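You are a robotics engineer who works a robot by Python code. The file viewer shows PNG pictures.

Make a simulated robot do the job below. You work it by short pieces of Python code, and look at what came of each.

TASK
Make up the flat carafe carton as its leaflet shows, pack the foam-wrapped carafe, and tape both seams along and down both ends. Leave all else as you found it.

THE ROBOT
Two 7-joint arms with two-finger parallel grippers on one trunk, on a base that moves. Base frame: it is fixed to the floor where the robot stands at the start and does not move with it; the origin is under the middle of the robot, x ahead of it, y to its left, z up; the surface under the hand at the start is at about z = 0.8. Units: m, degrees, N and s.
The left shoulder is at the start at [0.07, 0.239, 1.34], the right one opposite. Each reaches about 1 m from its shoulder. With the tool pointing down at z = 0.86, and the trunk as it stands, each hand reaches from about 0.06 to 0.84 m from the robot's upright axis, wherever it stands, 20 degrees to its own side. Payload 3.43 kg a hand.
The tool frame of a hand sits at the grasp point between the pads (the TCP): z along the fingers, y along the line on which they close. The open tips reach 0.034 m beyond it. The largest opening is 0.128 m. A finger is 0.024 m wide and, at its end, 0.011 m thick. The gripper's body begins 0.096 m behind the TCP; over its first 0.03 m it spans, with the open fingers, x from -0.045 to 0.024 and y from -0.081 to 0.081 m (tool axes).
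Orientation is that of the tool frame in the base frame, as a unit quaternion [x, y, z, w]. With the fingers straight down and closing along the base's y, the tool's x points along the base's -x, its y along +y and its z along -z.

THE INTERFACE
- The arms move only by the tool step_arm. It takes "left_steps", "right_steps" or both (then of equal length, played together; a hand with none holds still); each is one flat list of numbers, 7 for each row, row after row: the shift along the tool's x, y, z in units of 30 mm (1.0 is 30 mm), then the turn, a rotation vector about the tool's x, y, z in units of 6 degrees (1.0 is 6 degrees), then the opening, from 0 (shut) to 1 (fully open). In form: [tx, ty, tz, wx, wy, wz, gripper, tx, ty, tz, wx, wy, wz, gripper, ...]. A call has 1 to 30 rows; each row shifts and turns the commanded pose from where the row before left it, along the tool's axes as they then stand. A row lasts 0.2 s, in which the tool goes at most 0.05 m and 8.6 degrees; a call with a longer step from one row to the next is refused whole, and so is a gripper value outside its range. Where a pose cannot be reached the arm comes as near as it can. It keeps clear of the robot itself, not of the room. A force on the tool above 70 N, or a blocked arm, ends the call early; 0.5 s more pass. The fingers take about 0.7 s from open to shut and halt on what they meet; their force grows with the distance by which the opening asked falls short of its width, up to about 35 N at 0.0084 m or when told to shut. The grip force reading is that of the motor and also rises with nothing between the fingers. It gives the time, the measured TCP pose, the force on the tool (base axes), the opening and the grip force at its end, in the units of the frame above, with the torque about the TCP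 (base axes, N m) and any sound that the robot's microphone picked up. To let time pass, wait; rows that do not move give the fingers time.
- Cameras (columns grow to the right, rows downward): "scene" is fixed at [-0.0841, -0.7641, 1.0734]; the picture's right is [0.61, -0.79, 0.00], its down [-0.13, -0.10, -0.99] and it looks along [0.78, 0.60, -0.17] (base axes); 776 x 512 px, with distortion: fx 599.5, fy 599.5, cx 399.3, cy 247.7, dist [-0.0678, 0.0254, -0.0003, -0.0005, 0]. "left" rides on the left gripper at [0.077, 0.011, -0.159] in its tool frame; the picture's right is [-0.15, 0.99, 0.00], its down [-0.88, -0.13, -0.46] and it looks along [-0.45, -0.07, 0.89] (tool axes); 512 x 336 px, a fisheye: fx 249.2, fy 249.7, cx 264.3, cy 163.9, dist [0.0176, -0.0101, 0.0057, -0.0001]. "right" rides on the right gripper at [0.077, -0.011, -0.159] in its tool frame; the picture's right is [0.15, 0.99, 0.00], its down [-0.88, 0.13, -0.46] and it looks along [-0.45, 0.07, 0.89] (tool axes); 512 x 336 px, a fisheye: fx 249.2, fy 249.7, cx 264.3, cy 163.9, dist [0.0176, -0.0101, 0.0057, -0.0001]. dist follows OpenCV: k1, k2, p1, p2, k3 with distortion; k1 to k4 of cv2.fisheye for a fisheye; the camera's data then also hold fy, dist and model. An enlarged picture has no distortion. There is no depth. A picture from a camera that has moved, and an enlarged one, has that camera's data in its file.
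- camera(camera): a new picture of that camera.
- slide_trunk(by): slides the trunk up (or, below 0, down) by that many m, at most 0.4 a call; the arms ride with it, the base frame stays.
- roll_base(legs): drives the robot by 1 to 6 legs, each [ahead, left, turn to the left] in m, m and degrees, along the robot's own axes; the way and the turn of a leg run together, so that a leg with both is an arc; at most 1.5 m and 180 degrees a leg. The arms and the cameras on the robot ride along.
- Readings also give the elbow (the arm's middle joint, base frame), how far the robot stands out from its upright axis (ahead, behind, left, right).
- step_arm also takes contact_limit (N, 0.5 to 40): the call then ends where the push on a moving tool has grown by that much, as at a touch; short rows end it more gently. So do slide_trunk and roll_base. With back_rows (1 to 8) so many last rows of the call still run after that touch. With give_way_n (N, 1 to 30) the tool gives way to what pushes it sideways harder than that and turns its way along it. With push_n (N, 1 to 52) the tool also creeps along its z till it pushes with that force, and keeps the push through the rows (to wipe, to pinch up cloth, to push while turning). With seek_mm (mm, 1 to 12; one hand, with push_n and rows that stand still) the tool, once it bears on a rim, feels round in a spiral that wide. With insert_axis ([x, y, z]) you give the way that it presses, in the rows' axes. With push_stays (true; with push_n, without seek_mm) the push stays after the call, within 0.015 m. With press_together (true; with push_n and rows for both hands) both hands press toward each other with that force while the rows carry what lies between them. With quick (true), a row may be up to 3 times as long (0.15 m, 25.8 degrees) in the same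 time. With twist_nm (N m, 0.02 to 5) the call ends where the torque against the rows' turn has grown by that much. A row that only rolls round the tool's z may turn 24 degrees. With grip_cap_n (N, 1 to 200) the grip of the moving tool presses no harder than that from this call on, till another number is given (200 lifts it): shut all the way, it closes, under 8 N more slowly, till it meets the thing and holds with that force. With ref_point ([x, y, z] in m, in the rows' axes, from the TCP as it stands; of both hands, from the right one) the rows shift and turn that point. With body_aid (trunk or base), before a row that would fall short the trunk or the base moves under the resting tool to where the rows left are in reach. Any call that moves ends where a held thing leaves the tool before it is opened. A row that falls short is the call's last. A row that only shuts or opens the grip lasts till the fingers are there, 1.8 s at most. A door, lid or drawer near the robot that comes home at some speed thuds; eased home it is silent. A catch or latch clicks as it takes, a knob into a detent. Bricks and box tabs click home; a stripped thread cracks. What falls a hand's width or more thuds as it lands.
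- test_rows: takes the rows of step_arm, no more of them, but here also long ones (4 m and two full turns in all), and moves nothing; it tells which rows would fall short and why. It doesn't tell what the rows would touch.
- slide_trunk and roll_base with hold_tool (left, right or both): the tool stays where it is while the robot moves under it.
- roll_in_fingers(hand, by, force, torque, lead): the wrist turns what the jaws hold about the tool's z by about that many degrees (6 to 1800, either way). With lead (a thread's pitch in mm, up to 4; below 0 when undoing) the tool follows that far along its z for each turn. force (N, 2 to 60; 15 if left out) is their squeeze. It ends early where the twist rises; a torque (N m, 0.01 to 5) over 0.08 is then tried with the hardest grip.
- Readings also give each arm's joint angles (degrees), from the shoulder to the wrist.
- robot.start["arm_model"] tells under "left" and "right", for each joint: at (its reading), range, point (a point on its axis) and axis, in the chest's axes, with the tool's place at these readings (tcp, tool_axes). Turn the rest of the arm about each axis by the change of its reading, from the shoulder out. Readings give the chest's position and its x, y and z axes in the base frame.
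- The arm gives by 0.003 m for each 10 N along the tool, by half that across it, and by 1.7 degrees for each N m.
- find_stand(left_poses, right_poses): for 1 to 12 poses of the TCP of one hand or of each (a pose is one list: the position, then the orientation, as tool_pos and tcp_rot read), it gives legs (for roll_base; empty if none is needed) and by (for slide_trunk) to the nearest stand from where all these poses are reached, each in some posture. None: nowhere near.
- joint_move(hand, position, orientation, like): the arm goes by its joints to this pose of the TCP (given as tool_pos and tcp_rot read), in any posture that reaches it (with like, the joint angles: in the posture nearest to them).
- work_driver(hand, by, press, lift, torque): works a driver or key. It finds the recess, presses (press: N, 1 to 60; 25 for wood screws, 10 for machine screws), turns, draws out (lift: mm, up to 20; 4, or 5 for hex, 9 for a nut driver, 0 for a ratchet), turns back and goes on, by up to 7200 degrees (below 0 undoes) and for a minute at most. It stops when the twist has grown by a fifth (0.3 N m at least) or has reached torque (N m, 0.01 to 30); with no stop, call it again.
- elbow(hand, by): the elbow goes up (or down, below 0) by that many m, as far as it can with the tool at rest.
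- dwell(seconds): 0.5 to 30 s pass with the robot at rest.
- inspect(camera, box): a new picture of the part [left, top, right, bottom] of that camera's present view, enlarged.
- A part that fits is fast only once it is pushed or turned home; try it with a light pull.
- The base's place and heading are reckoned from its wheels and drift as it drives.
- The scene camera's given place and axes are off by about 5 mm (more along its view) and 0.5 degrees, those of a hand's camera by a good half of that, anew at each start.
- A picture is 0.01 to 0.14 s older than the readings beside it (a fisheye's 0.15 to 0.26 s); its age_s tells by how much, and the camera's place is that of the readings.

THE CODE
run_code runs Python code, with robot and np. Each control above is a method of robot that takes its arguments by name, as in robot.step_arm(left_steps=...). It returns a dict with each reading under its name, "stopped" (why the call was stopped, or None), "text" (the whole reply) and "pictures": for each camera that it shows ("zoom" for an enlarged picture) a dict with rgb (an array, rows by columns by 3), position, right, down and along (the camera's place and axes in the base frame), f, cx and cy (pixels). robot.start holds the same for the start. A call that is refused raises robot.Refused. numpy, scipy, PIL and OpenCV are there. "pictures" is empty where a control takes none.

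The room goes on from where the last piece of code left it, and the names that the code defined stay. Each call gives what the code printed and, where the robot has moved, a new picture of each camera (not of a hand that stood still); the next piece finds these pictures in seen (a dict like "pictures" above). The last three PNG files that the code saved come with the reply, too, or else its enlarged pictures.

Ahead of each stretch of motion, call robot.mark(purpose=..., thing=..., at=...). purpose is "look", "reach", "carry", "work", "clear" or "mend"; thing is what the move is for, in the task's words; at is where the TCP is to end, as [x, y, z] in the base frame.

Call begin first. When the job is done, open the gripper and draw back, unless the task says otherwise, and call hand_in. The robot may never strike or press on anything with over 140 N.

Request:
begin()

```text
The code runs in /workdir/runs/start0.
time_s: 0.0
left_tool_pos: [0.7204, 0.0577, 1.0539]
left_tcp_rot: [0.0, 1.0, 0.001, -0.001]
left_force: [-0.4, -0.1, -0.4]
left_wrist_torque: [0.01, -0.06, -0.01]
left_grip_width: 0.128
left_gripper_force: 0.0
left_joint angles: [63.2, 3.9, -41.4, 68.2, 42.9, -115.7, 40.7]
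left_elbow: [0.465, 0.2458, 1.1681]
right_tool_pos: [0.4, -0.3375, 1.0028]
right_tcp_rot: [0.0, 1.0, 0.001, -0.001]
right_force: [0.0, 0.0, 0.5]
right_wrist_torque: [-0.04, 0.03, 0.0]
right_grip_width: 0.1281
right_gripper_force: 0.1
right_joint angles: [33.2, 62.4, -40.5, 136.8, -109.0, 103.7, -118.7]
right_elbow: [0.2085, -0.6075, 1.1729]
trunk travel left (down, up): [-0.82, 0.12]
robot x, y, heading: [0.0011, 0.0015, -0.1]
stands out: [0.779, 0.299, 0.329, 0.693]
chest position: [0.0044, -0.003, 1.3398]
chest axes: [[1.0, 0.0, -0.0039], [0.0, 1.0, 0.0015], [0.0039, -0.0015, 1.0]]
at 0 s; pictures: scene, right, left
```

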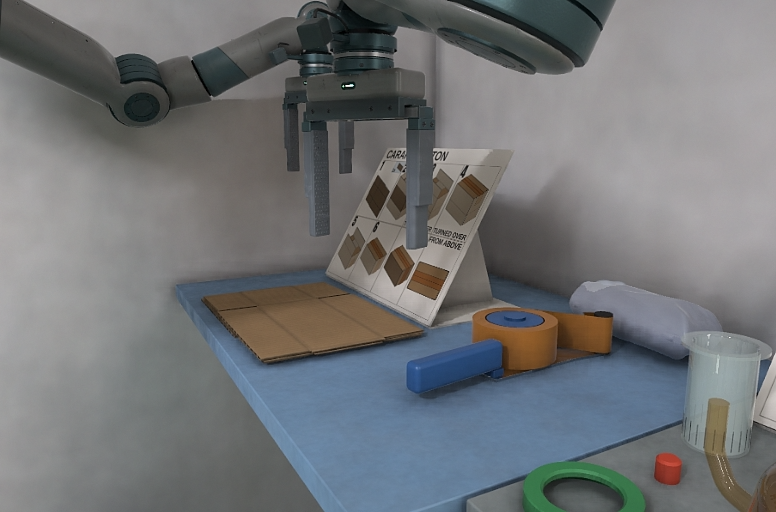

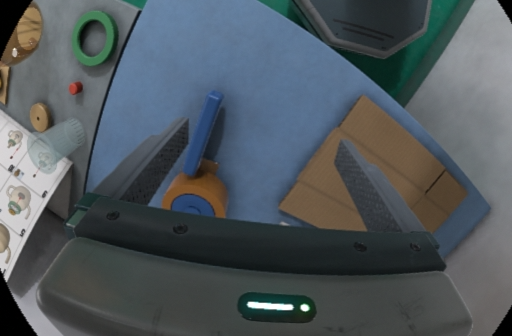

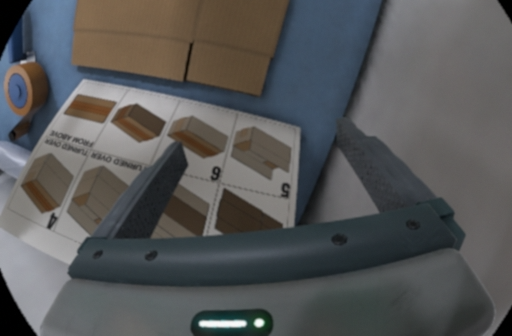

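```python
from PIL import Image
import json
print(robot.start.keys())
for k,v in robot.start['pictures'].items():
    print(k,{a:(b if a!='rgb' else b.shape) for a,b in v.items()})
print(robot.start['arm_model'])
def zoom(cam,box,name):
    r=robot.inspect(camera=cam,box=box)
    p=r['pictures']['zoom']
    Image.fromarray(p['rgb']).save(name+'.png')
    return p
z1=zoom('scene',[320,140,520,330],'z1')
z2=zoom('scene',[190,260,450,380],'z2')
z3=zoom('scene',[390,260,740,410],'z3')
print({a:(b if a!='rgb' else b.shape) for a,b in z1.items()})
```

```text
dict_keys(['stopped', 'text', 'time_s', 'left_tool_pos', 'left_tcp_rot', 'left_force', 'left_wrist_torque', 'left_grip_width', 'left_gripper_force', 'left_joint angles', 'left_elbow', 'right_tool_pos', 'right_tcp_rot', 'right_force', 'right_wrist_torque', 'right_grip_width', 'right_gripper_force', 'right_joint angles', 'right_elbow', 'trunk travel left (down, up)', 'robot x, y, heading', 'stands out', 'chest position', 'chest axes', 'pictures', 'arm_model'])
scene {'position': array([-0.0841, -0.7641,  1.0734]), 'right': array([ 0.6096, -0.7927,  0.    ]), 'down': array([-0.1336, -0.1028, -0.9857]), 'along': array([ 0.7814,  0.6009, -0.1686]), 'f': 599.5, 'cx': 399.3, 'cy': 247.7, 'fy': 599.5, 'dist': array([-0.0678,  0.0254, -0.0003, -0.0005,  0.    ]), 'model': 'radial', 'age_s': 0.11, 'rgb': (512, 776, 3)}
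right {'position': array([ 0.3228, -0.3491,  1.1619]), 'right': array([-1.459e-01,  9.893e-01,  7.000e-04]), 'down': array([0.8819, 0.1298, 0.4532]), 'along': array([ 0.4483,  0.0667, -0.8914]), 'f': 249.2, 'cx': 264.3, 'cy': 163.9, 'fy': 249.7, 'dist': array([ 0.0176, -0.0101,  0.0057, -0.0001]), 'model': 'fisheye', 'age_s': 0.245, 'rgb': (336, 512, 3)}
left {'position': array([0.6428, 0.0689, 1.2146]), 'right': array([0.1465, 0.9892, 0.0017]), 'down': array([ 0.8809, -0.1312,  0.4547]), 'along': array([ 0.4501, -0.065 , -0.8906]), 'f': 249.2, 'cx': 264.3, 'cy': 163.9, 'fy': 249.7, 'dist': array([ 0.0176, -0.0101,  0.0057, -0.0001]), 'model': 'fisheye', 'age_s': 0.247, 'rgb': (336, 512, 3)}
{'left': {'at': [63.17, 3.88, -41.43, 68.23, 42.86, -115.68, 40.74], 'range': [[-66.0, 170.0], [-23.0, 147.0], [-147.0, 147.0], [2.0, 144.0], [-164.0, 164.0], [-115.0, 115.0], [-172.0, 172.0]], 'point': [[0.0648, 0.1653, 0.0004], [0.0648, 0.2415, 0.0003], [0.1794, 0.2501, -0.0572], [0.4592, 0.2486, -0.17], [0.5549, 0.1954, -0.1441], [0.7105, 0.061, -0.0436], [0.7109, 0.0609, -0.0986]], 'axis': [[0.0, -1.0, 0.0015], [0.4479, 0.0014, 0.8941], [-0.892, -0.067, 0.447], [-0.251, -0.7489, -0.6132], [-0.6799, 0.5874, -0.439], [-0.6526, -0.7577, -0.0029], [-0.0066, 0.0018, 1.0]], 'slides': [False, False, False, False, False, False, False], 'tcp': [0.7121, 0.0605, -0.2796], 'tool_axes': [[-1.0, 0.0, -0.0066], [0.0, 1.0, -0.0018], [0.0066, -0.0018, -1.0]]}, 'right': {'at': [33.17, 62.44, -40.52, 136.82, -108.98, 103.67, -118.74], 'range': [[-66.0, 170.0], [-23.0, 147.0], [-147.0, 147.0], [2.0, 144.0], [-164.0, 164.0], [-115.0, 115.0], [-172.0, 172.0]], 'point': [[0.0648, -0.1613, 0.0009], [0.0648, -0.2374, 0.001], [0.0975, -0.3514, -0.0485], [0.2049, -0.6076, -0.166], [0.2834, -0.5285, -0.1505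], [0.39, -0.3333, -0.0961], [0.3903, -0.3334, -0.1511]], 'axis': [[0.0, -1.0, 0.0015], [-0.8349, -0.0008, -0.5504], [0.2547, -0.8871, -0.385], [0.1716, -0.3503, 0.9208], [0.4655, 0.8525, 0.2376], [-0.8769, 0.4807, -0.0069], [0.0067, -0.0021, -1.0]], 'slides': [False, False, False, False, False, False, False], 'tcp': [0.3916, -0.3338, -0.3321], 'tool_axes': [[-1.0, -0.0002, -0.0067], [-0.0002, 1.0, -0.0021], [0.0067, -0.0021, -1.0]]}}
{'position': array([-0.0841, -0.7641,  1.0734]), 'right': array([ 0.6096, -0.7927,  0.    ]), 'down': array([-0.1336, -0.1028, -0.9857]), 'along': array([ 0.7814,  0.6009, -0.1686]), 'f': 1611.6, 'cx': 331.8, 'cy': 290.8, 'age_s': 0.11, 'rgb': (513, 776, 3)}
at 0 s; pictures: z1.png, z2.png, z3.png
```

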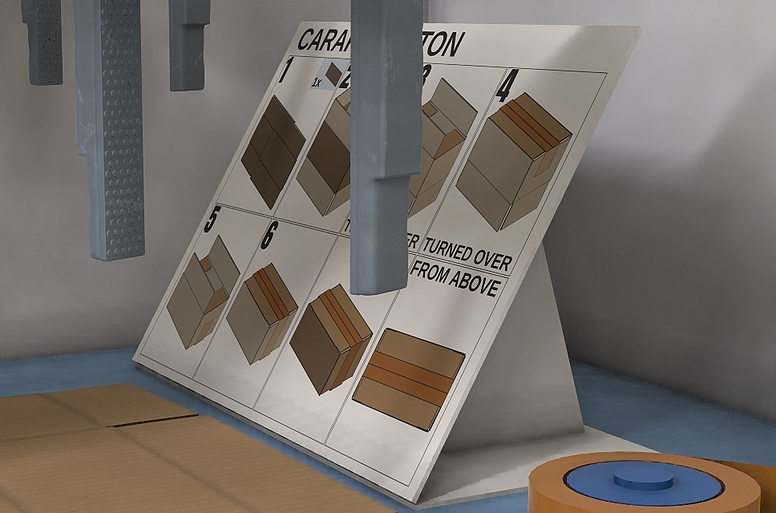

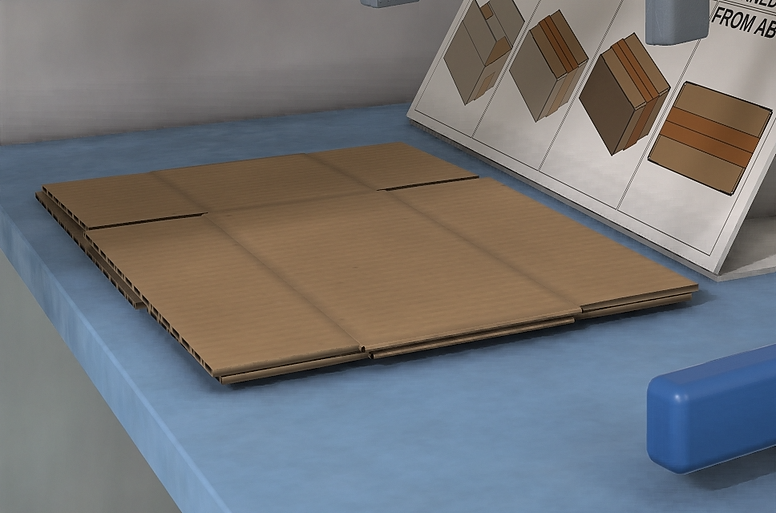

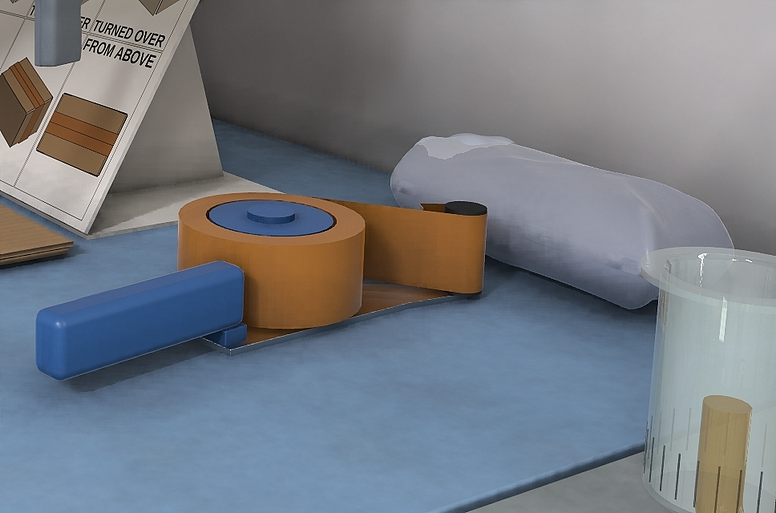

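```python
z4=zoom('left',[0,60,320,270],'z4')
Image.fromarray(z4['rgb'][::-1,::-1]).save('z4.png')
z5=zoom('right',[130,70,290,230],'z5')
z6=zoom('right',[270,80,500,260],'z6')
```

```text
at 0 s; pictures: z4.png, z5.png, z6.png
```

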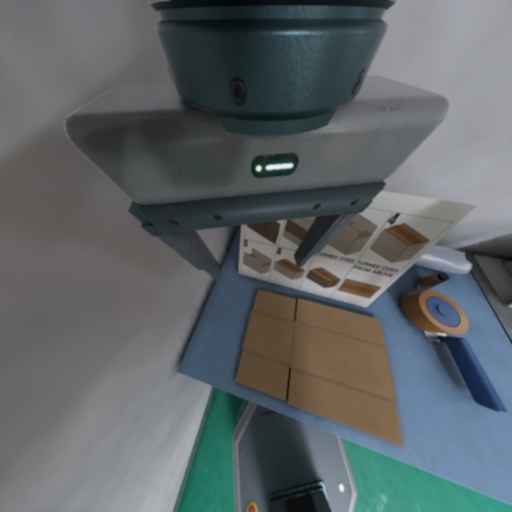

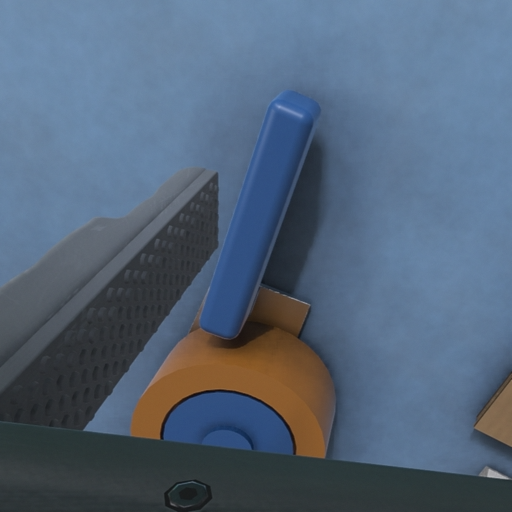

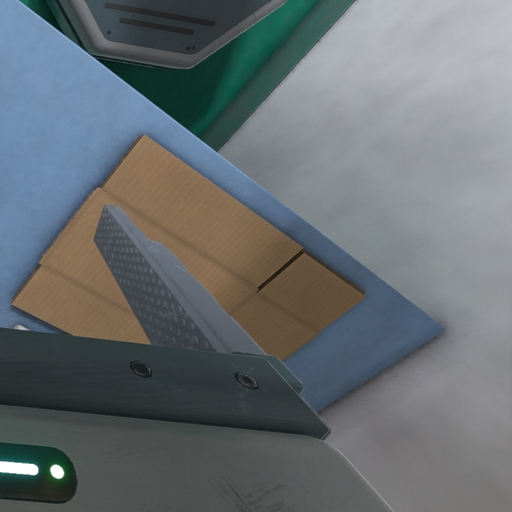

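```python
z7=zoom('scene',[470,290,630,390],'z7')
z8=zoom('left',[0,20,80,170],'z8')
z9=zoom('scene',[325,215,465,310],'z9')
```

```text
at 0 s; pictures: z7.png, z8.png, z9.png
```

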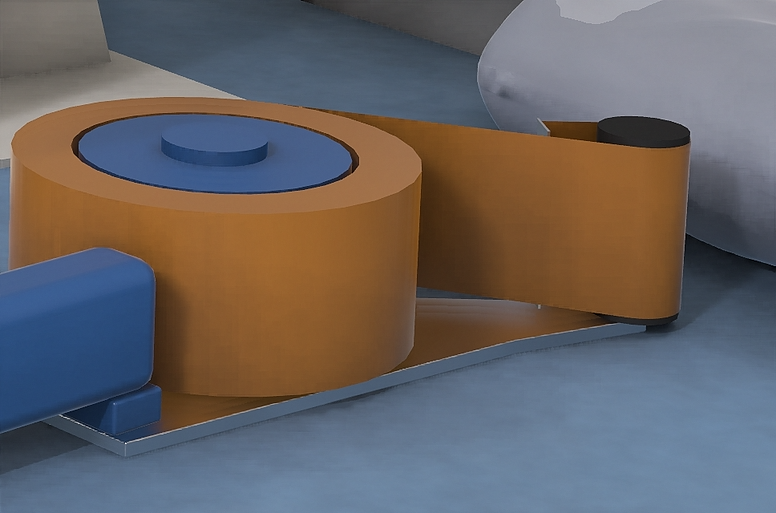

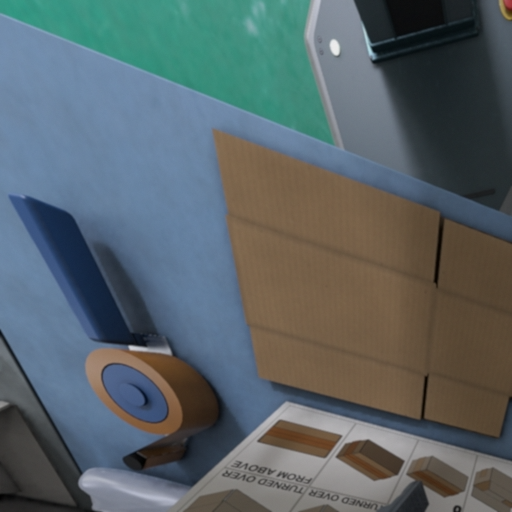

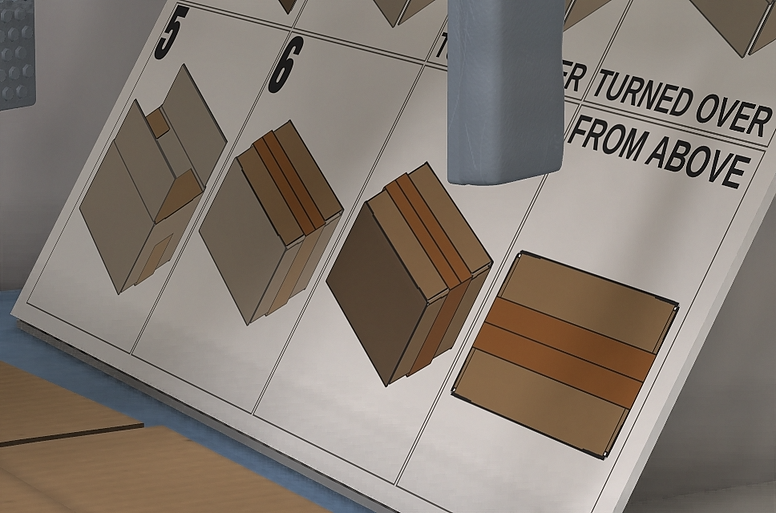

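```python
z10=zoom('scene',[355,145,505,245],'z10')
z11=zoom('left',[0,120,150,270],'z11'); Image.fromarray(z11['rgb'][::-1,::-1]).save('z11.png')
z12=zoom('left',[150,90,310,250],'z12'); Image.fromarray(z12['rgb'][::-1,::-1]).save('z12.png')
```

```text
at 0 s; pictures: z10.png, z11.png, z12.png
```

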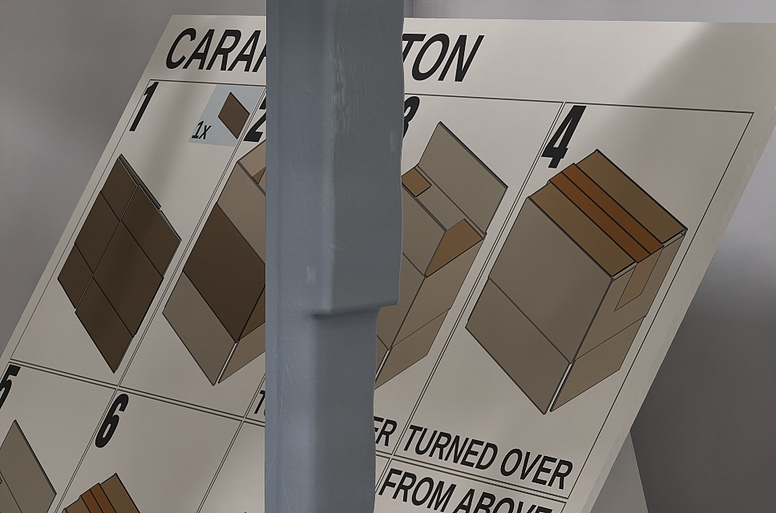

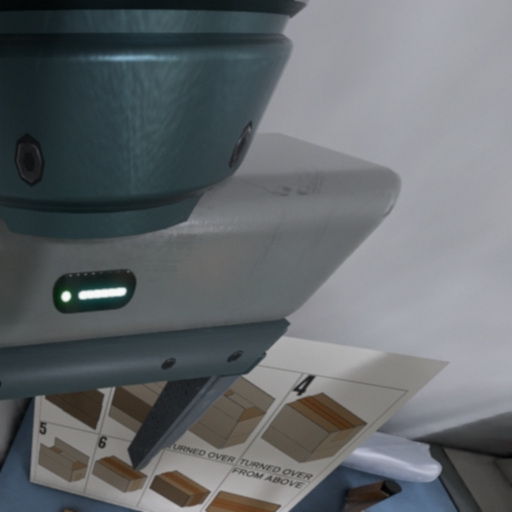

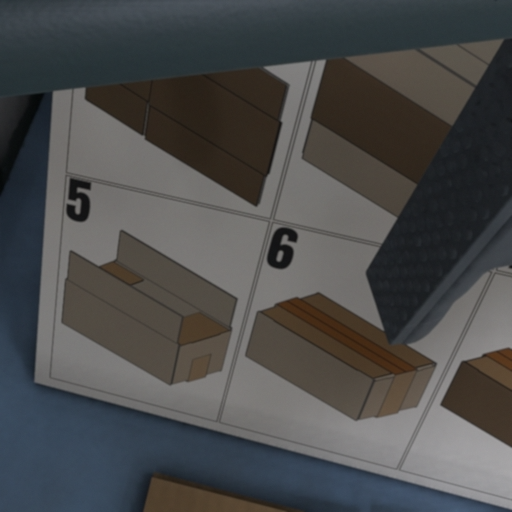

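```python
import cv2
from scipy.spatial.transform import Rotation as Rot
np.set_printoptions(precision=4,suppress=True,linewidth=150)
def ray(p,u,v):
    K=np.array([[p['f'],0,p['cx']],[0,p.get('fy',p['f']),p['cy']],[0,0,1.]])
    pt=np.array([[[u,v]]],float)
    m=p.get('model')
    if m=='fisheye': x,y=cv2.fisheye.undistortPoints(pt,K,np.array(p['dist'],float))[0,0]
    elif m=='radial': x,y=cv2.undistortPoints(pt,K,np.array(p['dist'],float))[0,0]
    else: x,y=(u-p['cx'])/p['f'],(v-p['cy'])/p['f']
    d=x*np.array(p['right'])+y*np.array(p['down'])+np.array(p['along'])
    return np.array(p['position'],float),d/np.linalg.norm(d)
def onz(p,u,v,z):
    o,d=ray(p,u,v); return o+d*(z-o[2])/d[2]
def onplane(p,u,v,p0,n):
    o,d=ray(p,u,v); n=np.array(n,float); return o+d*((np.array(p0)-o)@n)/(d@n)
def proj(p,X):
    X=np.atleast_2d(np.array(X,float))-np.array(p['position'])
    c=np.stack([X@np.array(p['right']),X@np.array(p['down']),X@np.array(p['along'])],1)
    K=np.array([[p['f'],0,p['cx']],[0,p.get('fy',p['f']),p['cy']],[0,0,1.]])
    m=p.get('model')
    if m=='fisheye':
        r=np.hypot(c[:,0],c[:,1]); th=np.arctan2(r,c[:,2]); k=p['dist']
        td=th*(1+k[0]*th**2+k[1]*th**4+k[2]*th**6+k[3]*th**8)
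        s=td/np.maximum(r,1e-9)
        return np.stack([K[0,0]*c[:,0]*s+K[0,2],K[1,1]*c[:,1]*s+K[1,2]],1)
    if m=='radial': return cv2.projectPoints(c,np.zeros(3),np.zeros(3),K,np.array(p['dist'],float))[0][:,0]
    return np.stack([K[0,0]*c[:,0]/c[:,2]+K[0,2],K[1,1]*c[:,1]/c[:,2]+K[1,2]],1)
def tri(*obs):
    A=np.zeros((3,3));b=np.zeros(3);rs=[]
    for p,u,v in obs:
        o,d=ray(p,u,v);M=np.eye(3)-np.outer(d,d);A+=M;b+=M@o;rs.append((o,M))
    X=np.linalg.solve(A,b)
    return X,[round(float(np.linalg.norm(M@(X-o))),4) for o,M in rs]
S0=robot.start['pictures']
# carton corners
print('near right',tri((z2,217,374),(z6,145,134),(z8,213,129)))
print('far right',tri((z2,698,284),(z6,12,306),(z8,259,377)))
print('near left',tri((z2,42,184),(z6,366,295)))
print('far left',tri((z2,403,143),(z8,500,436)))
print('near slot out',tri((z2,87,229),(z6,303,251),(z8,442,214)))
print('near slot in',tri((z2,204,213),(z6,258,290),(z8,436,283)))
print('far slot out',tri((z2,479,177),(z8,423,418)))
print('far slot in',tri((z2,384,189),(z8,427,375)))
for n,(u,v) in dict(nr=(217,374),fr=(698,284),nl=(42,184),fl=(403,143),nso=(87,229),nsi=(204,213),fso=(479,177),fsi=(384,189),c1=(362,346),c2=(580,306)).items():
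    print(n,onz(z2,u,v,0.81))
```

```text
near right (array([ 0.3649, -0.1983,  0.8147]), [0.0058, 0.0034, 0.0025])
far right (array([ 0.5829, -0.2897,  0.8153]), [0.0043, 0.0041, 0.0012])
near left (array([0.5043, 0.1218, 0.8174]), [0.0031, 0.0031])
far left (array([0.7258, 0.05  , 0.8091]), [0.0054, 0.0054])
near slot out (array([0.4609, 0.0224, 0.8157]), [0.005, 0.0016, 0.004])
near slot in (array([ 0.5188, -0.0016,  0.8151]), [0.0056, 0.0024, 0.0037])
far slot out (array([ 0.6759, -0.0668,  0.8144]), [0.0023, 0.0023])
far slot in (array([ 0.6186, -0.0431,  0.8151]), [0.0035, 0.0035])
nr [ 0.374  -0.1956  0.81  ]
fr [ 0.5986 -0.2839  0.81  ]
nl [0.5202 0.1407 0.81  ]
fl [0.7298 0.0465 0.81  ]
nso [0.4766 0.036  0.81  ]
nsi [0.5367 0.0118 0.81  ]
fso [ 0.6923 -0.0549  0.81  ]
fsi [ 0.6364 -0.0299  0.81  ]
c1 [ 0.4356 -0.2187  0.81  ]
c2 [ 0.537  -0.2596  0.81  ]
at 0 s; pictures: none, as the robot has not moved
```

```python
from PIL import ImageDraw
def topview(p,z,x0,x1,y0,y1,res=0.001,name=None,grid=0.1):
    # image up = +x, image left = +y
    xs=np.arange(x1,x0,-res); ys=np.arange(y1,y0,-res)
    X,Y=np.meshgrid(xs,ys,indexing='ij')
    P=np.stack([X.ravel(),Y.ravel(),np.full(X.size,z)],1)
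    uv=proj(p,P).astype(np.float32)
    front=((P-np.array(p['position']))@np.array(p['along']))>0.0
    uv[~front]=-10
    im=cv2.remap(p['rgb'],uv[:,0].reshape(X.shape),uv[:,1].reshape(X.shape),cv2.INTER_LINEAR)
    I=Image.fromarray(im);d=ImageDraw.Draw(I)
    for gx in np.arange(np.ceil(x0/grid)*grid,x1,grid):
        r=(x1-gx)/res; d.line([(0,r),(I.size[0],r)],fill=(255,255,0),width=1); d.text((2,r),f'x{gx:.2f}',fill=(255,0,0))
    for gy in np.arange(np.ceil(y0/grid)*grid,y1,grid):
        c=(y1-gy)/res; d.line([(c,0),(c,I.size[1])],fill=(255,255,0),width=1); d.text((c+2,2),f'y{gy:.2f}',fill=(255,0,0))
    if name: I.save(name+'.png')
    return I
for k in ['scene','left','right']:
    topview(S0[k],0.8,0.0,1.1,-0.9,0.4,0.0013,'top_'+k)
```

```text
at 0 s; pictures: top_scene.png, top_left.png, top_right.png
```

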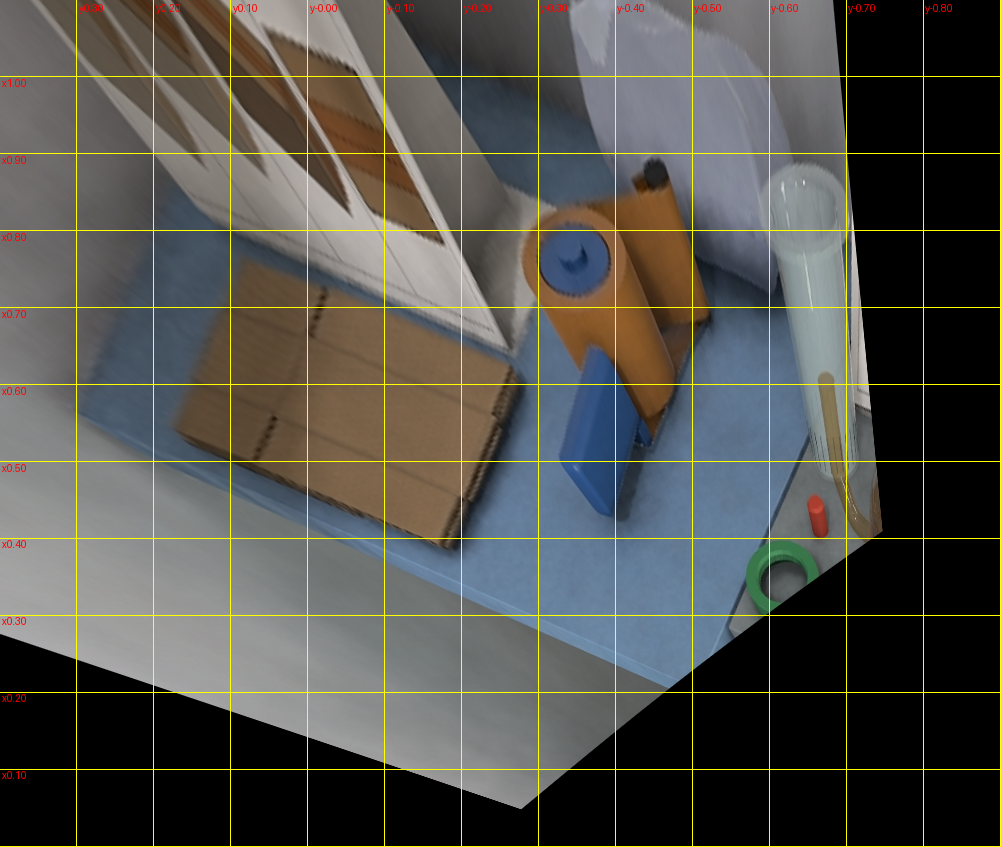

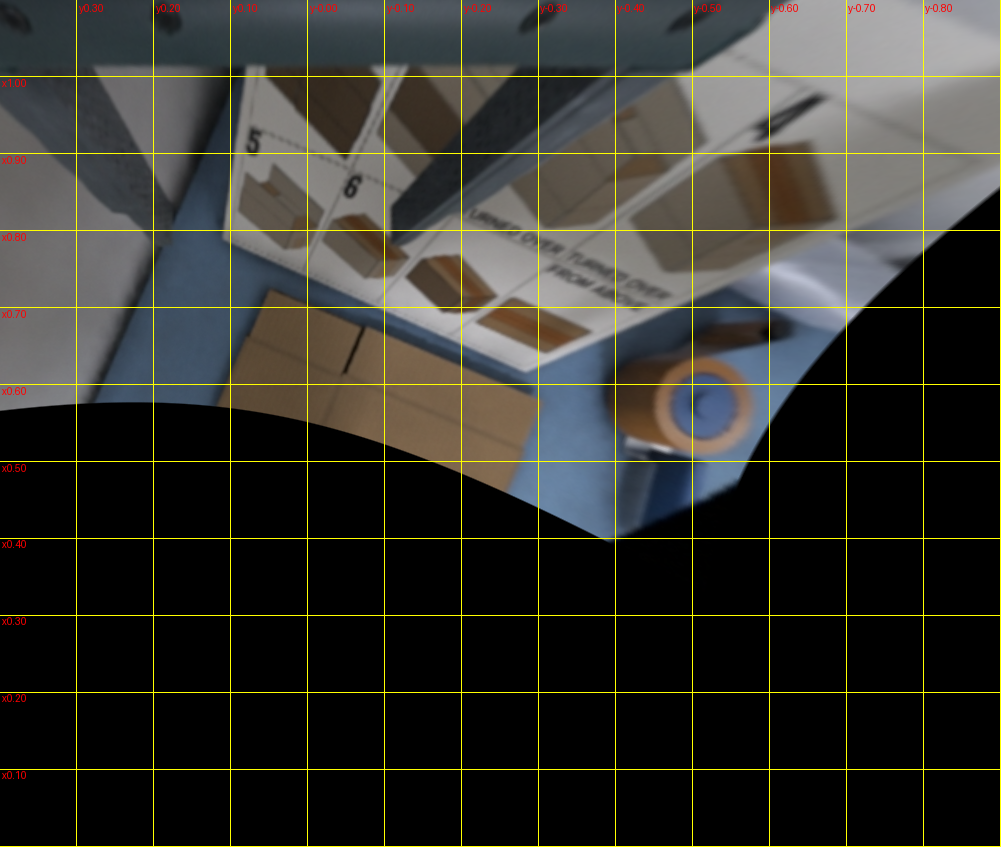

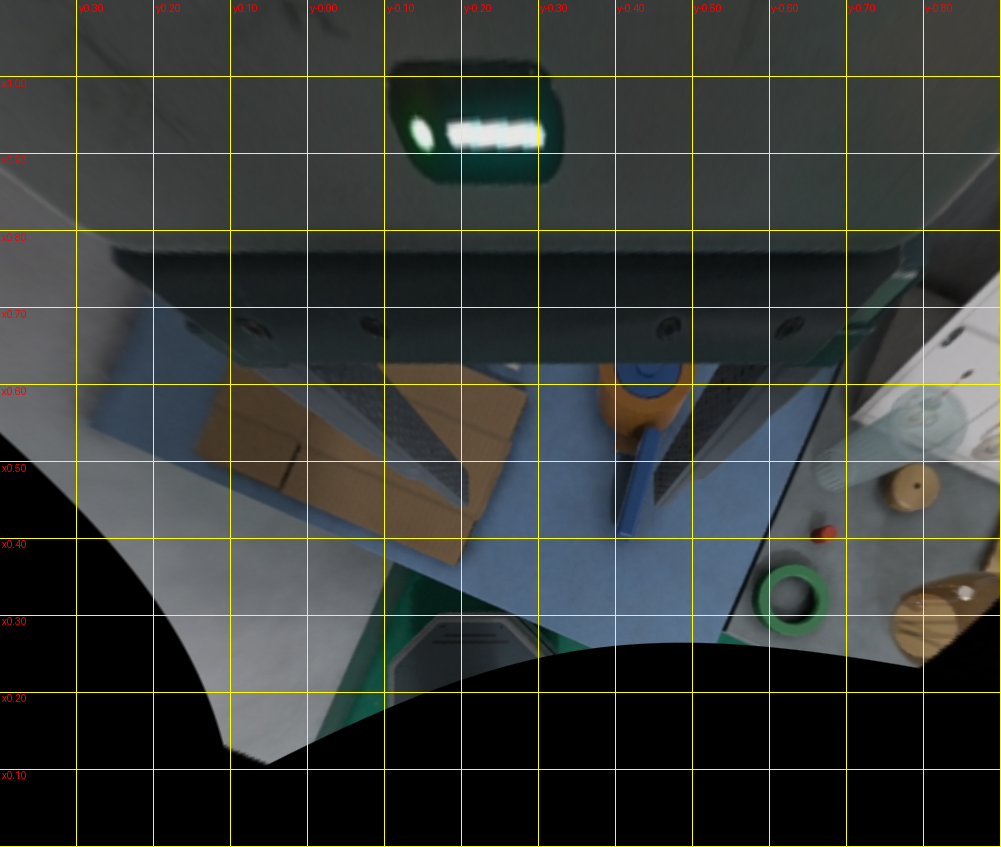

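```python
zr=zoom('right',[100,0,512,336],'zr')
print({a:(b if a!='rgb' else b.shape) for a,b in zr.items()})
zs=zoom('scene',[150,220,400,380],'zs')
zt=zoom('scene',[480,230,776,420],'zt')
```

```text
{'position': array([ 0.3228, -0.3491,  1.1619]), 'right': array([-0.1459,  0.9893,  0.0007]), 'down': array([0.8819, 0.1298, 0.4532]), 'along': array([ 0.4483,  0.0667, -0.8914]), 'f': 119.4, 'cx': 255.8, 'cy': 255.8, 'age_s': 0.245, 'rgb': (512, 512, 3)}
at 0 s; pictures: zr.png, zs.png, zt.png
```

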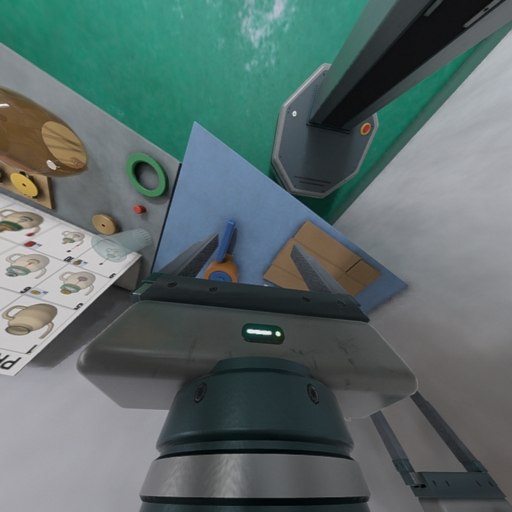

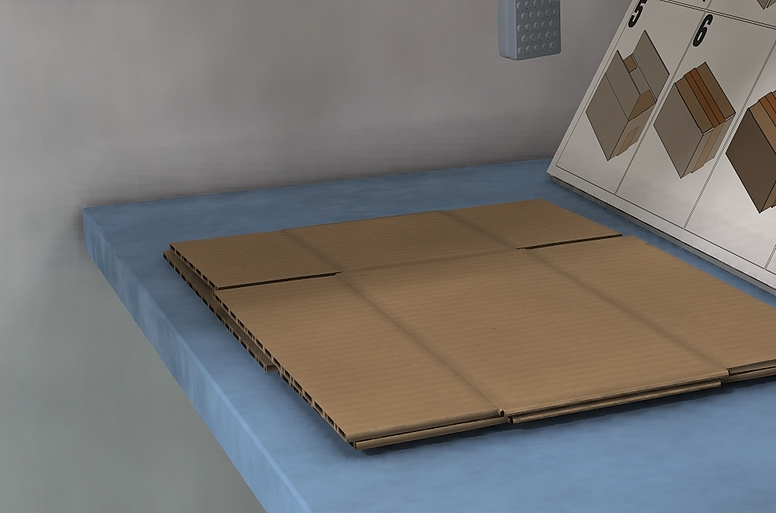

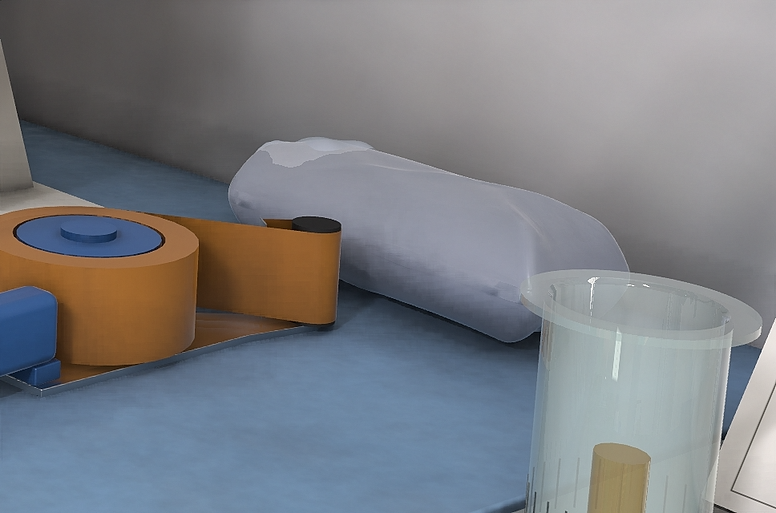

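```python
print('table NL',tri((zs,83,209),(z6,445,329),(z4,511-179,511-371)))
TNL=onz(z6,445,329,0.8);TNR=onz(zr,194,121,0.8);print(TNL,TNR, np.degrees(np.arctan2(*(TNL-TNR)[:2])))
e1=onz(z6,50,62,0.8);e2=onz(z6,204,152,0.8)
print(onz(z8,0,15,0.8),onz(z8,511,212,0.8))
d=onz(z8,511,212,0.8)-onz(z8,0,15,0.8);print(np.degrees(np.arctan2(d[0],d[1])))
d=onz(zs,83,209,0.8)-onz(zs,310,512,0.8);print(np.degrees(np.arctan2(d[0],d[1])))
TH=np.radians(-23.0)
RT=np.array([[np.cos(TH),-np.sin(TH),0],[np.sin(TH),np.cos(TH),0],[0,0,1]])  # table->base
def T(X): return np.array(X,float)@RT      # base->table
def B(X): return np.array(X,float)@RT.T
print('NL',T(TNL),'NR',T(TNR))
print('NL scene',T(onz(zs,83,209,0.8)),'left cam',T(onz(z4,511-179,511-371,0.8)))
print('back edge',T(onz(zt,20,121,0.8)),T(onz(zt,226,184,0.8)))
print('leaflet BL',T(onz(z1,132,362,0.803)),T(onz(S0['left'],301,127,0.803)),'BR',T(onz(z1,415,503,0.803)),T(onz(S0['left'],84,78,0.803)))
print('leaflet TR',T(tri((z1,641,27),(z11,511-450,511-362))[0]))
print('wall floor',T(onz(z6,204,152,0)),T(onz(z6,355,0,0)))
print('carafe',T(onz(zt,520,342,0.8)),T(onz(zt,345,280,0.8)))
for n,(u,v) in dict(nr=(145,134),fr=(12,306),nl=(366,295),nso=(303,251),nsi=(258,290),c1=(101,187),c2=(41,265)).items():
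    print('R',n,T(onz(z6,u,v,0.81)))
for n,(u,v) in dict(nr=(213,129),fr=(259,377),fl=(500,436),nso=(442,214),nsi=(436,283),fso=(423,418),fsi=(427,375)).items():
    print('L',n,T(onz(z8,u,v,0.81)))
for n,(u,v) in dict(nr=(217,374),fr=(698,284),nl=(42,184),fl=(403,143),nso=(87,229),nsi=(204,213),fso=(479,177),fsi=(384,189),c1=(362,346),c2=(580,306)).items():
    print('S',n,T(onz(z2,u,v,0.81)))
za=zoom('scene',[195,285,275,345],'za')
zb=zoom('scene',[235,325,335,375],'zb')
zc=zoom('scene',[350,305,440,355],'zc')
```

```text
table NL (array([0.5477, 0.2808, 0.804 ]), [0.0038, 0.0029, 0.002])
[0.5469 0.2861 0.8   ] [ 0.2011 -0.5017  0.8   ] 23.69393674713411
[ 0.2606 -0.3621  0.8   ] [0.4614 0.107  0.8   ]
23.169144702756164
23.91173799920586
NL [0.3916 0.477  0.8   ] NR [ 0.3812 -0.3833  0.8   ]
NL scene [0.4009 0.4907 0.8   ] left cam [0.3912 0.4757 0.8   ]
back edge [1.0096 0.2711 0.8   ] [1.0061 0.0286 0.8   ]
leaflet BL [0.6964 0.4273 0.803 ] [0.682  0.4121 0.803 ] BR [0.6911 0.0012 0.803 ] [ 0.6758 -0.0142  0.803 ]
leaflet TR [ 0.8291 -0.016   1.0673]
wall floor [0.2993 0.5357 0.    ] [-0.2107  0.577   0.    ]
carafe [ 0.9024 -0.278   0.8   ] [ 0.9052 -0.1647  0.8   ]
R nr [ 0.4103 -0.0356  0.81  ]
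R fr [ 0.6501 -0.0336  0.81  ]
R nl [0.4134 0.3231 0.81  ]
R nso [0.4139 0.2058 0.81  ]
R nsi [0.4765 0.2055 0.81  ]
R c1 [ 0.4741 -0.0377  0.81  ]
R c2 [ 0.5834 -0.0368  0.81  ]
L nr [ 0.4089 -0.0445  0.81  ]
L fr [ 0.6501 -0.0448  0.81  ]
L fl [0.6433 0.3314 0.81  ]
L nso [0.4096 0.2006 0.81  ]
L nsi [0.4738 0.2016 0.81  ]
L fso [0.6469 0.2023 0.81  ]
L fsi [0.5832 0.2018 0.81  ]
S nr [ 0.4207 -0.0339  0.81  ]
S fr [ 0.6619 -0.0274  0.81  ]
S nl [0.4239 0.3328 0.81  ]
S fl [0.6536 0.3279 0.81  ]
S nso [0.4246 0.2194 0.81  ]
S nsi [0.4894 0.2206 0.81  ]
S fso [0.6587 0.22   0.81  ]
S fsi [0.5975 0.2211 0.81  ]
S c1 [ 0.4864 -0.0311  0.81  ]
S c2 [ 0.5958 -0.0291  0.81  ]
at 0 s; pictures: za.png, zb.png, zc.png
```

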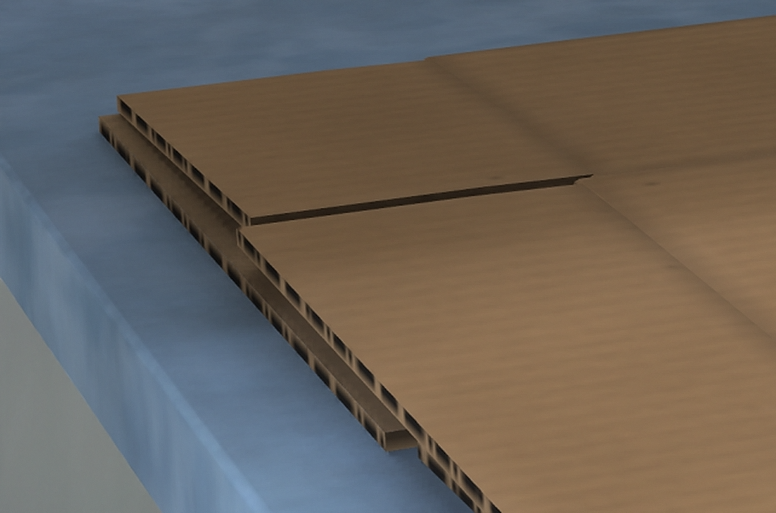

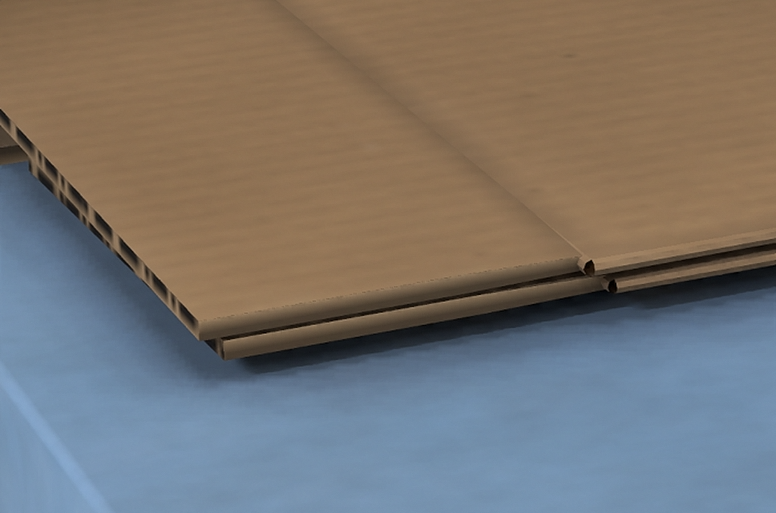

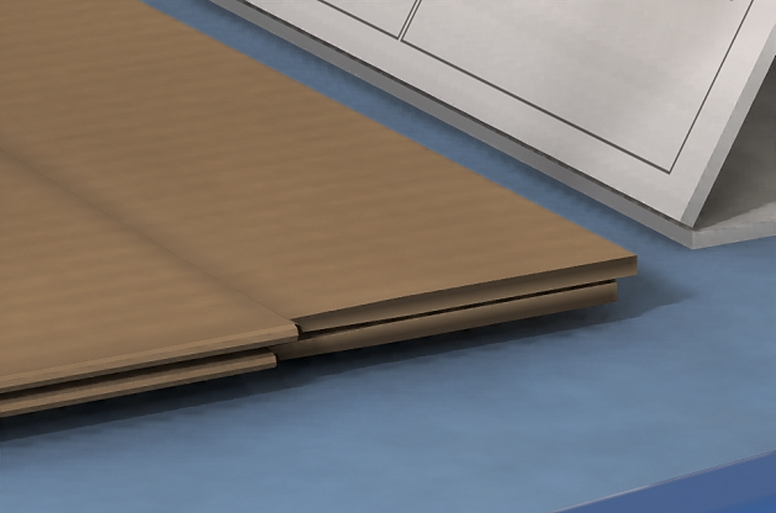

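```python
zg=zoom('left',[0,55,60,150],'zg')
zh=zoom('left',[2,110,42,150],'zh')
zi=zoom('scene',[280,60,450,260],'zi')
print(zg['f'],zh['f'],zi['f'])
```

```text
247.0 977.5 1525.6
at 0 s; pictures: zg.png, zh.png, zi.png
```

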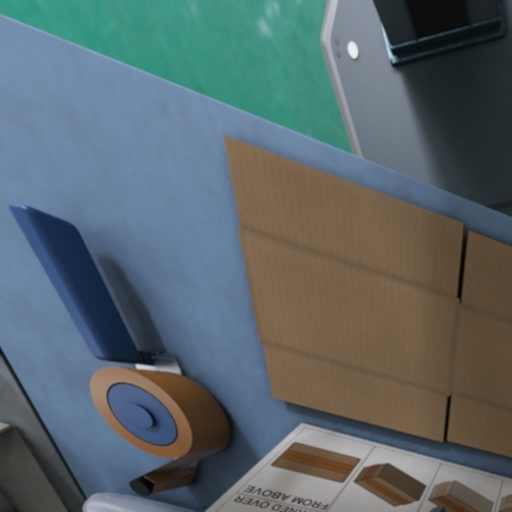

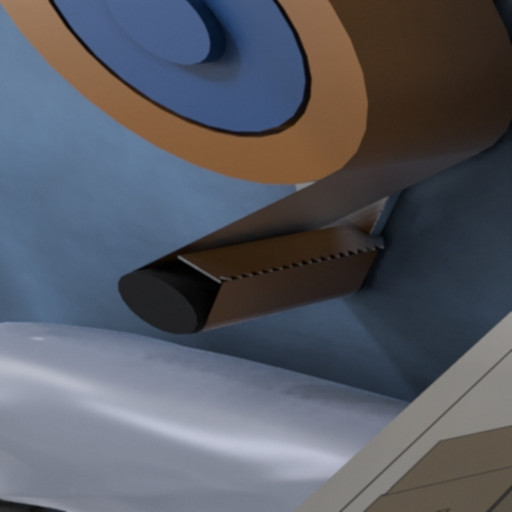

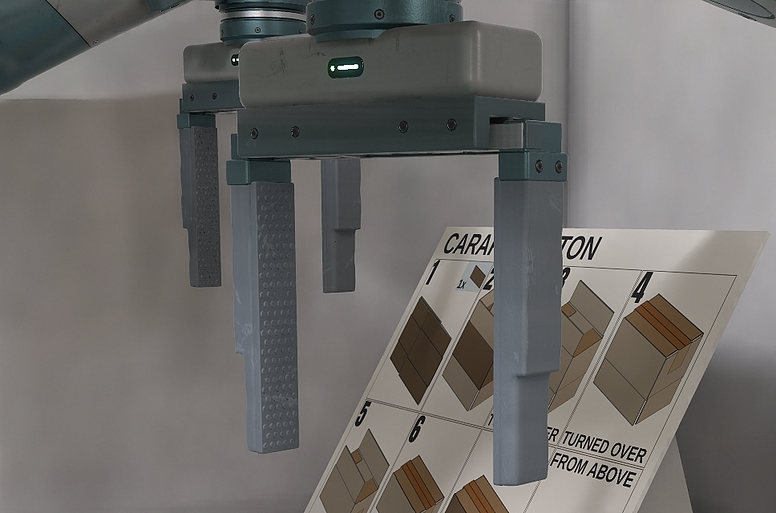

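```python
from scipy.optimize import least_squares
CAL={'scene':np.zeros(6),'left':np.zeros(6),'right':np.zeros(6)}
def cal(p,cam,c=None):
    c=CAL[cam] if c is None else c
    R=np.stack([p['right'],p['down'],p['along']],1).astype(float)
    U,_,Vt=np.linalg.svd(R);R=U@Vt
    q=dict(p); pos=np.array(p['position'])+R@c[:3]; R2=R@Rot.from_rotvec(c[3:]).as_matrix()
    # result in TABLE frame
    q['position']=T(pos);q['right']=T(R2[:,0]);q['down']=T(R2[:,1]);q['along']=T(R2[:,2]);return q
def pose(r,h):
    return T(r[h+'_tool_pos']),RT.T@Rot.from_quat(r[h+'_tcp_rot']).as_matrix()
pr,Rr=pose(robot.start,'right');pl,Rl=pose(robot.start,'left')
known=[(zi,'scene',261,452,pr+Rr@[0.012,0.064,0.034]),(zi,'scene',298.5,448.5,pr+Rr@[-0.012,0.064,0.034]),
(zi,'scene',512,486.5,pr+Rr@[0.012,-0.075,0.034]),(zi,'scene',548.5,480.5,pr+Rr@[-0.012,-0.075,0.034]),(zi,'scene',494,483,pr+Rr@[0.012,-0.064,0.034]),
(zi,'scene',197,286.5,pl+Rl@[0.012,0.064,0.034]),(zi,'scene',220.5,285.5,pl+Rl@[-0.012,0.064,0.034]),
(zi,'scene',332,293,pl+Rl@[0.012,-0.075,0.034]),(zi,'scene',355,291.5,pl+Rl@[-0.012,-0.075,0.034]),(zi,'scene',323.5,292,pl+Rl@[0.012,-0.064,0.034]),
(z5,'right',218,171,pr+Rr@[0.012,-0.064,0.034]),(z5,'right',218,247,pr+Rr@[-0.012,-0.064,0.034]),
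(z6,'right',104,205,pr+Rr@[0.012,0.064,0.034]),(z6,'right',94,239,pr+Rr@[-0.012,0.064,0.034])]
for p,c,u,v,X in known: print(c,u,v,proj(cal(p,c),X)[0])
ties={'nr':[(z2,'scene',217,374),(z6,'right',145,134),(z8,'left',213,129)],
'fr':[(z2,'scene',698,284),(z6,'right',12,306),(z8,'left',259,377)],
'nl':[(z2,'scene',42,184),(z6,'right',366,295)],
'nso':[(z2,'scene',87,229),(z6,'right',303,251),(z8,'left',442,214)],
'nsi':[(z2,'scene',204,213),(z6,'right',258,290),(z8,'left',436,283)],
'fso':[(z2,'scene',479,177),(z8,'left',423,418)],
'fsi':[(z2,'scene',384,189),(z8,'left',427,375)],
'fl':[(z2,'scene',403,143),(z8,'left',500,436)],
'c1':[(z2,'scene',362,346),(z6,'right',101,187)],
'c2':[(z2,'scene',580,306),(z6,'right',41,265)],
'tNL':[(zs,'scene',83,209),(z6,'right',445,329),(z4,'left',511-179,511-371)],
'hub':[(z7,'scene',214,136),(z5,'right',228,449),(zg,'left',138,415)],
'roller':[(z7,'scene',643,131),(zh,'left',159,301)],
'blade':[(z7,'scene',538,119),(zh,'left',220,281)],
}
names=list(ties)
X0=np.concatenate([np.zeros(18)]+[tri(*[(cal(p,c),u,v) for p,c,u,v in ties[n]])[0] for n in names])
def res(x):
    C={'scene':x[:6],'left':x[6:12],'right':x[12:18]};r=[]
    r+=list(x[:3]/0.006)+list(x[3:6]/0.009)+list(x[6:9]/0.003)+list(x[9:12]/0.005)+list(x[12:15]/0.003)+list(x[15:18]/0.005)
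    for p,c,u,v,X in known: r+=list((proj(cal(p,c,C[c]),X)[0]-[u,v])/(1.5 if c=='scene' else 2.5))
    for i,n in enumerate(names):
        for p,c,u,v in ties[n]: r+=list((proj(cal(p,c,C[c]),x[18+3*i:21+3*i])[0]-[u,v])/(2 if c=='scene' else 1))
    return np.array(r)
s=least_squares(res,X0,loss='soft_l1')
print(s.cost,s.x[:18].reshape(3,6))
for i,n in enumerate(names): print(n,s.x[18+3*i:21+3*i])
print(np.round(s.fun[18:],1))
```

```text
scene 261 452 [249.3663 457.9642]
scene 298.5 448.5 [287.3248 451.7118]
scene 512 486.5 [498.9197 491.8253]
scene 548.5 480.5 [534.4239 483.696 ]
scene 494 483 [476.6592 488.8048]
scene 197 286.5 [187.8781 291.8222]
scene 220.5 285.5 [211.3898 290.7538]
scene 332 293 [321.6287 297.7398]
scene 355 291.5 [344.6415 296.4887]
scene 323.5 292 [310.2933 297.2383]
right 218 171 [220.5959 174.166 ]
right 218 247 [220.094  251.1651]
right 104 205 [103.7512 206.0198]
right 94 239 [ 92.4581 242.2612]
15.35830833921555 [[-0.0031  0.      0.0027 -0.0032 -0.0041  0.0009]
 [-0.0003 -0.0004  0.0054 -0.0008  0.0058  0.0025]
 [ 0.0002 -0.0004  0.0009 -0.0071 -0.0006 -0.0023]]
nr [ 0.4134 -0.0354  0.8099]
fr [ 0.6502 -0.0336  0.8117]
nl [0.415  0.3242 0.8101]
nso [0.4149 0.205  0.812 ]
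nsi [0.4779 0.2057 0.8118]
fso [0.6458 0.2077 0.8113]
fsi [0.5844 0.2069 0.8118]
fl [0.6464 0.3337 0.8059]
c1 [ 0.4766 -0.0378  0.8116]
c2 [ 0.5849 -0.0359  0.8114]
tNL [0.3926 0.4788 0.7998]
hub [ 0.7052 -0.1638  0.8573]
roller [ 0.8171 -0.2089  0.8541]
blade [ 0.8031 -0.1848  0.8537]
[ 0.6  0.8  0.9 -1.1  0.9  0.3  0.2 -1.2 -2.1  0.6  0.4  0.2  0.4  0.1 -0.1 -0.3 -0.1 -0.2 -2.   0.   0.6 -0.7  0.4 -0.1  0.1 -0.3 -0.5  0.6 -1.
 -0.1 -1.2  0.6  0.1 -0.1  0.2 -0.7 -0.1 -1.2  0.3  0.1 -0.2 -0.1 -0.1  0.1  0.1  0.2  0.9 -0.3 -0.5  0.5 -0.3  0.4  0.5  0.2 -0.6  0.4  0.7 -0.2
  0.5 -0.9  0.2 -0.   0.1 -0.2 -0.8  0.1 -0.5  0.8 -0.7 -0.  -0.7  0.4  0.1 -0.   0.1 -0.1  0.8  0.2 -0.  -0.2  1.  -0.7 -0.3  0.4 -0.3  0.5 -0.
 -0.3 -0.1  0.2 -0.1  0.1  0.2 -0.2  0.1 -0.1]
at 0 s; pictures: none, as the robot has not moved
```

```python
CAL={'scene':s.x[:6].copy(),'left':s.x[6:12].copy(),'right':s.x[12:18].copy()}
def tv(p,cam,z,a0,a1,b0,b1,res,name=None,grid=0.05): return topview(cal(p,cam),z,a0,a1,b0,b1,res,name,grid)
A=tv(z3,'scene',0.853,0.5,0.86,-0.27,-0.09,0.0005)
Bv=tv(zg,'left',0.853,0.5,0.86,-0.27,-0.09,0.0005)
Bh=tv(zh,'left',0.853,0.5,0.86,-0.27,-0.09,0.0005)
C=tv(z5,'right',0.847,0.5,0.86,-0.27,-0.09,0.0005)
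Image.fromarray(np.hstack([np.array(i) for i in (A,Bv,Bh,C)])).save('gun.png')
A=tv(z7,'scene',0.853,0.77,0.85,-0.24,-0.16,0.00015,grid=0.02)
Bh=tv(zh,'left',0.853,0.77,0.85,-0.24,-0.16,0.00015,grid=0.02)
Image.fromarray(np.hstack([np.array(i) for i in (A,Bh)])).save('gun2.png')
zl=zoom('left',[60,0,310,110],'zl_')
A=tv(z2,'scene',0.810,0.38,0.68,-0.07,0.37,0.001)
Bv=tv(zl,'left',0.810,0.38,0.68,-0.07,0.37,0.001)
C=tv(z6,'right',0.810,0.38,0.68,-0.07,0.37,0.001)
Image.fromarray(np.hstack([np.array(i) for i in (A,Bv,C)])).save('cart.png')
import os
Image.open('gun.png').save('gun.png');Image.open('gun2.png').save('gun2.png')
print('handle end top',tri((cal(z3,'scene'),46,313),(cal(z5,'right'),293,107)))
print('handle front top',tri((cal(z3,'scene'),231,265),(cal(z5,'right'),219,333)))
for n,(u,v) in dict(topL=(118,96),botL=(100,118),botLb=(100,133),slot1=(252,218),slot2=(238,228),bslot=(384,433),bslotb=(385,450)).items():
    print(n,onplane(cal(za,'scene'),u,v,[0.413,0,0],[1,0,0]),onplane(cal(za,'scene'),u,v,[0.417,0,0],[1,0,0]))
```

```text
handle end top (array([ 0.5221, -0.2161,  0.8456]), [0.0003, 0.0003])
handle front top (array([ 0.6492, -0.198 ,  0.8431]), [0.0005, 0.0005])
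topL [0.413  0.3136 0.8121] [0.417  0.3352 0.8067]
botL [0.413  0.3346 0.8027] [0.417  0.3567 0.7971]
botLb [0.413  0.3356 0.7992] [0.417  0.3577 0.7935]
slot1 [0.413  0.192  0.8164] [0.417  0.2111 0.8111]
slot2 [0.413  0.2046 0.8114] [0.417 0.224 0.806]
bslot [0.413  0.0976 0.8024] [0.417  0.1148 0.7968]
bslotb [0.413  0.0975 0.7994] [0.417  0.1147 0.7938]
at 0 s; pictures: cart.png, gun.png, gun2.png
```

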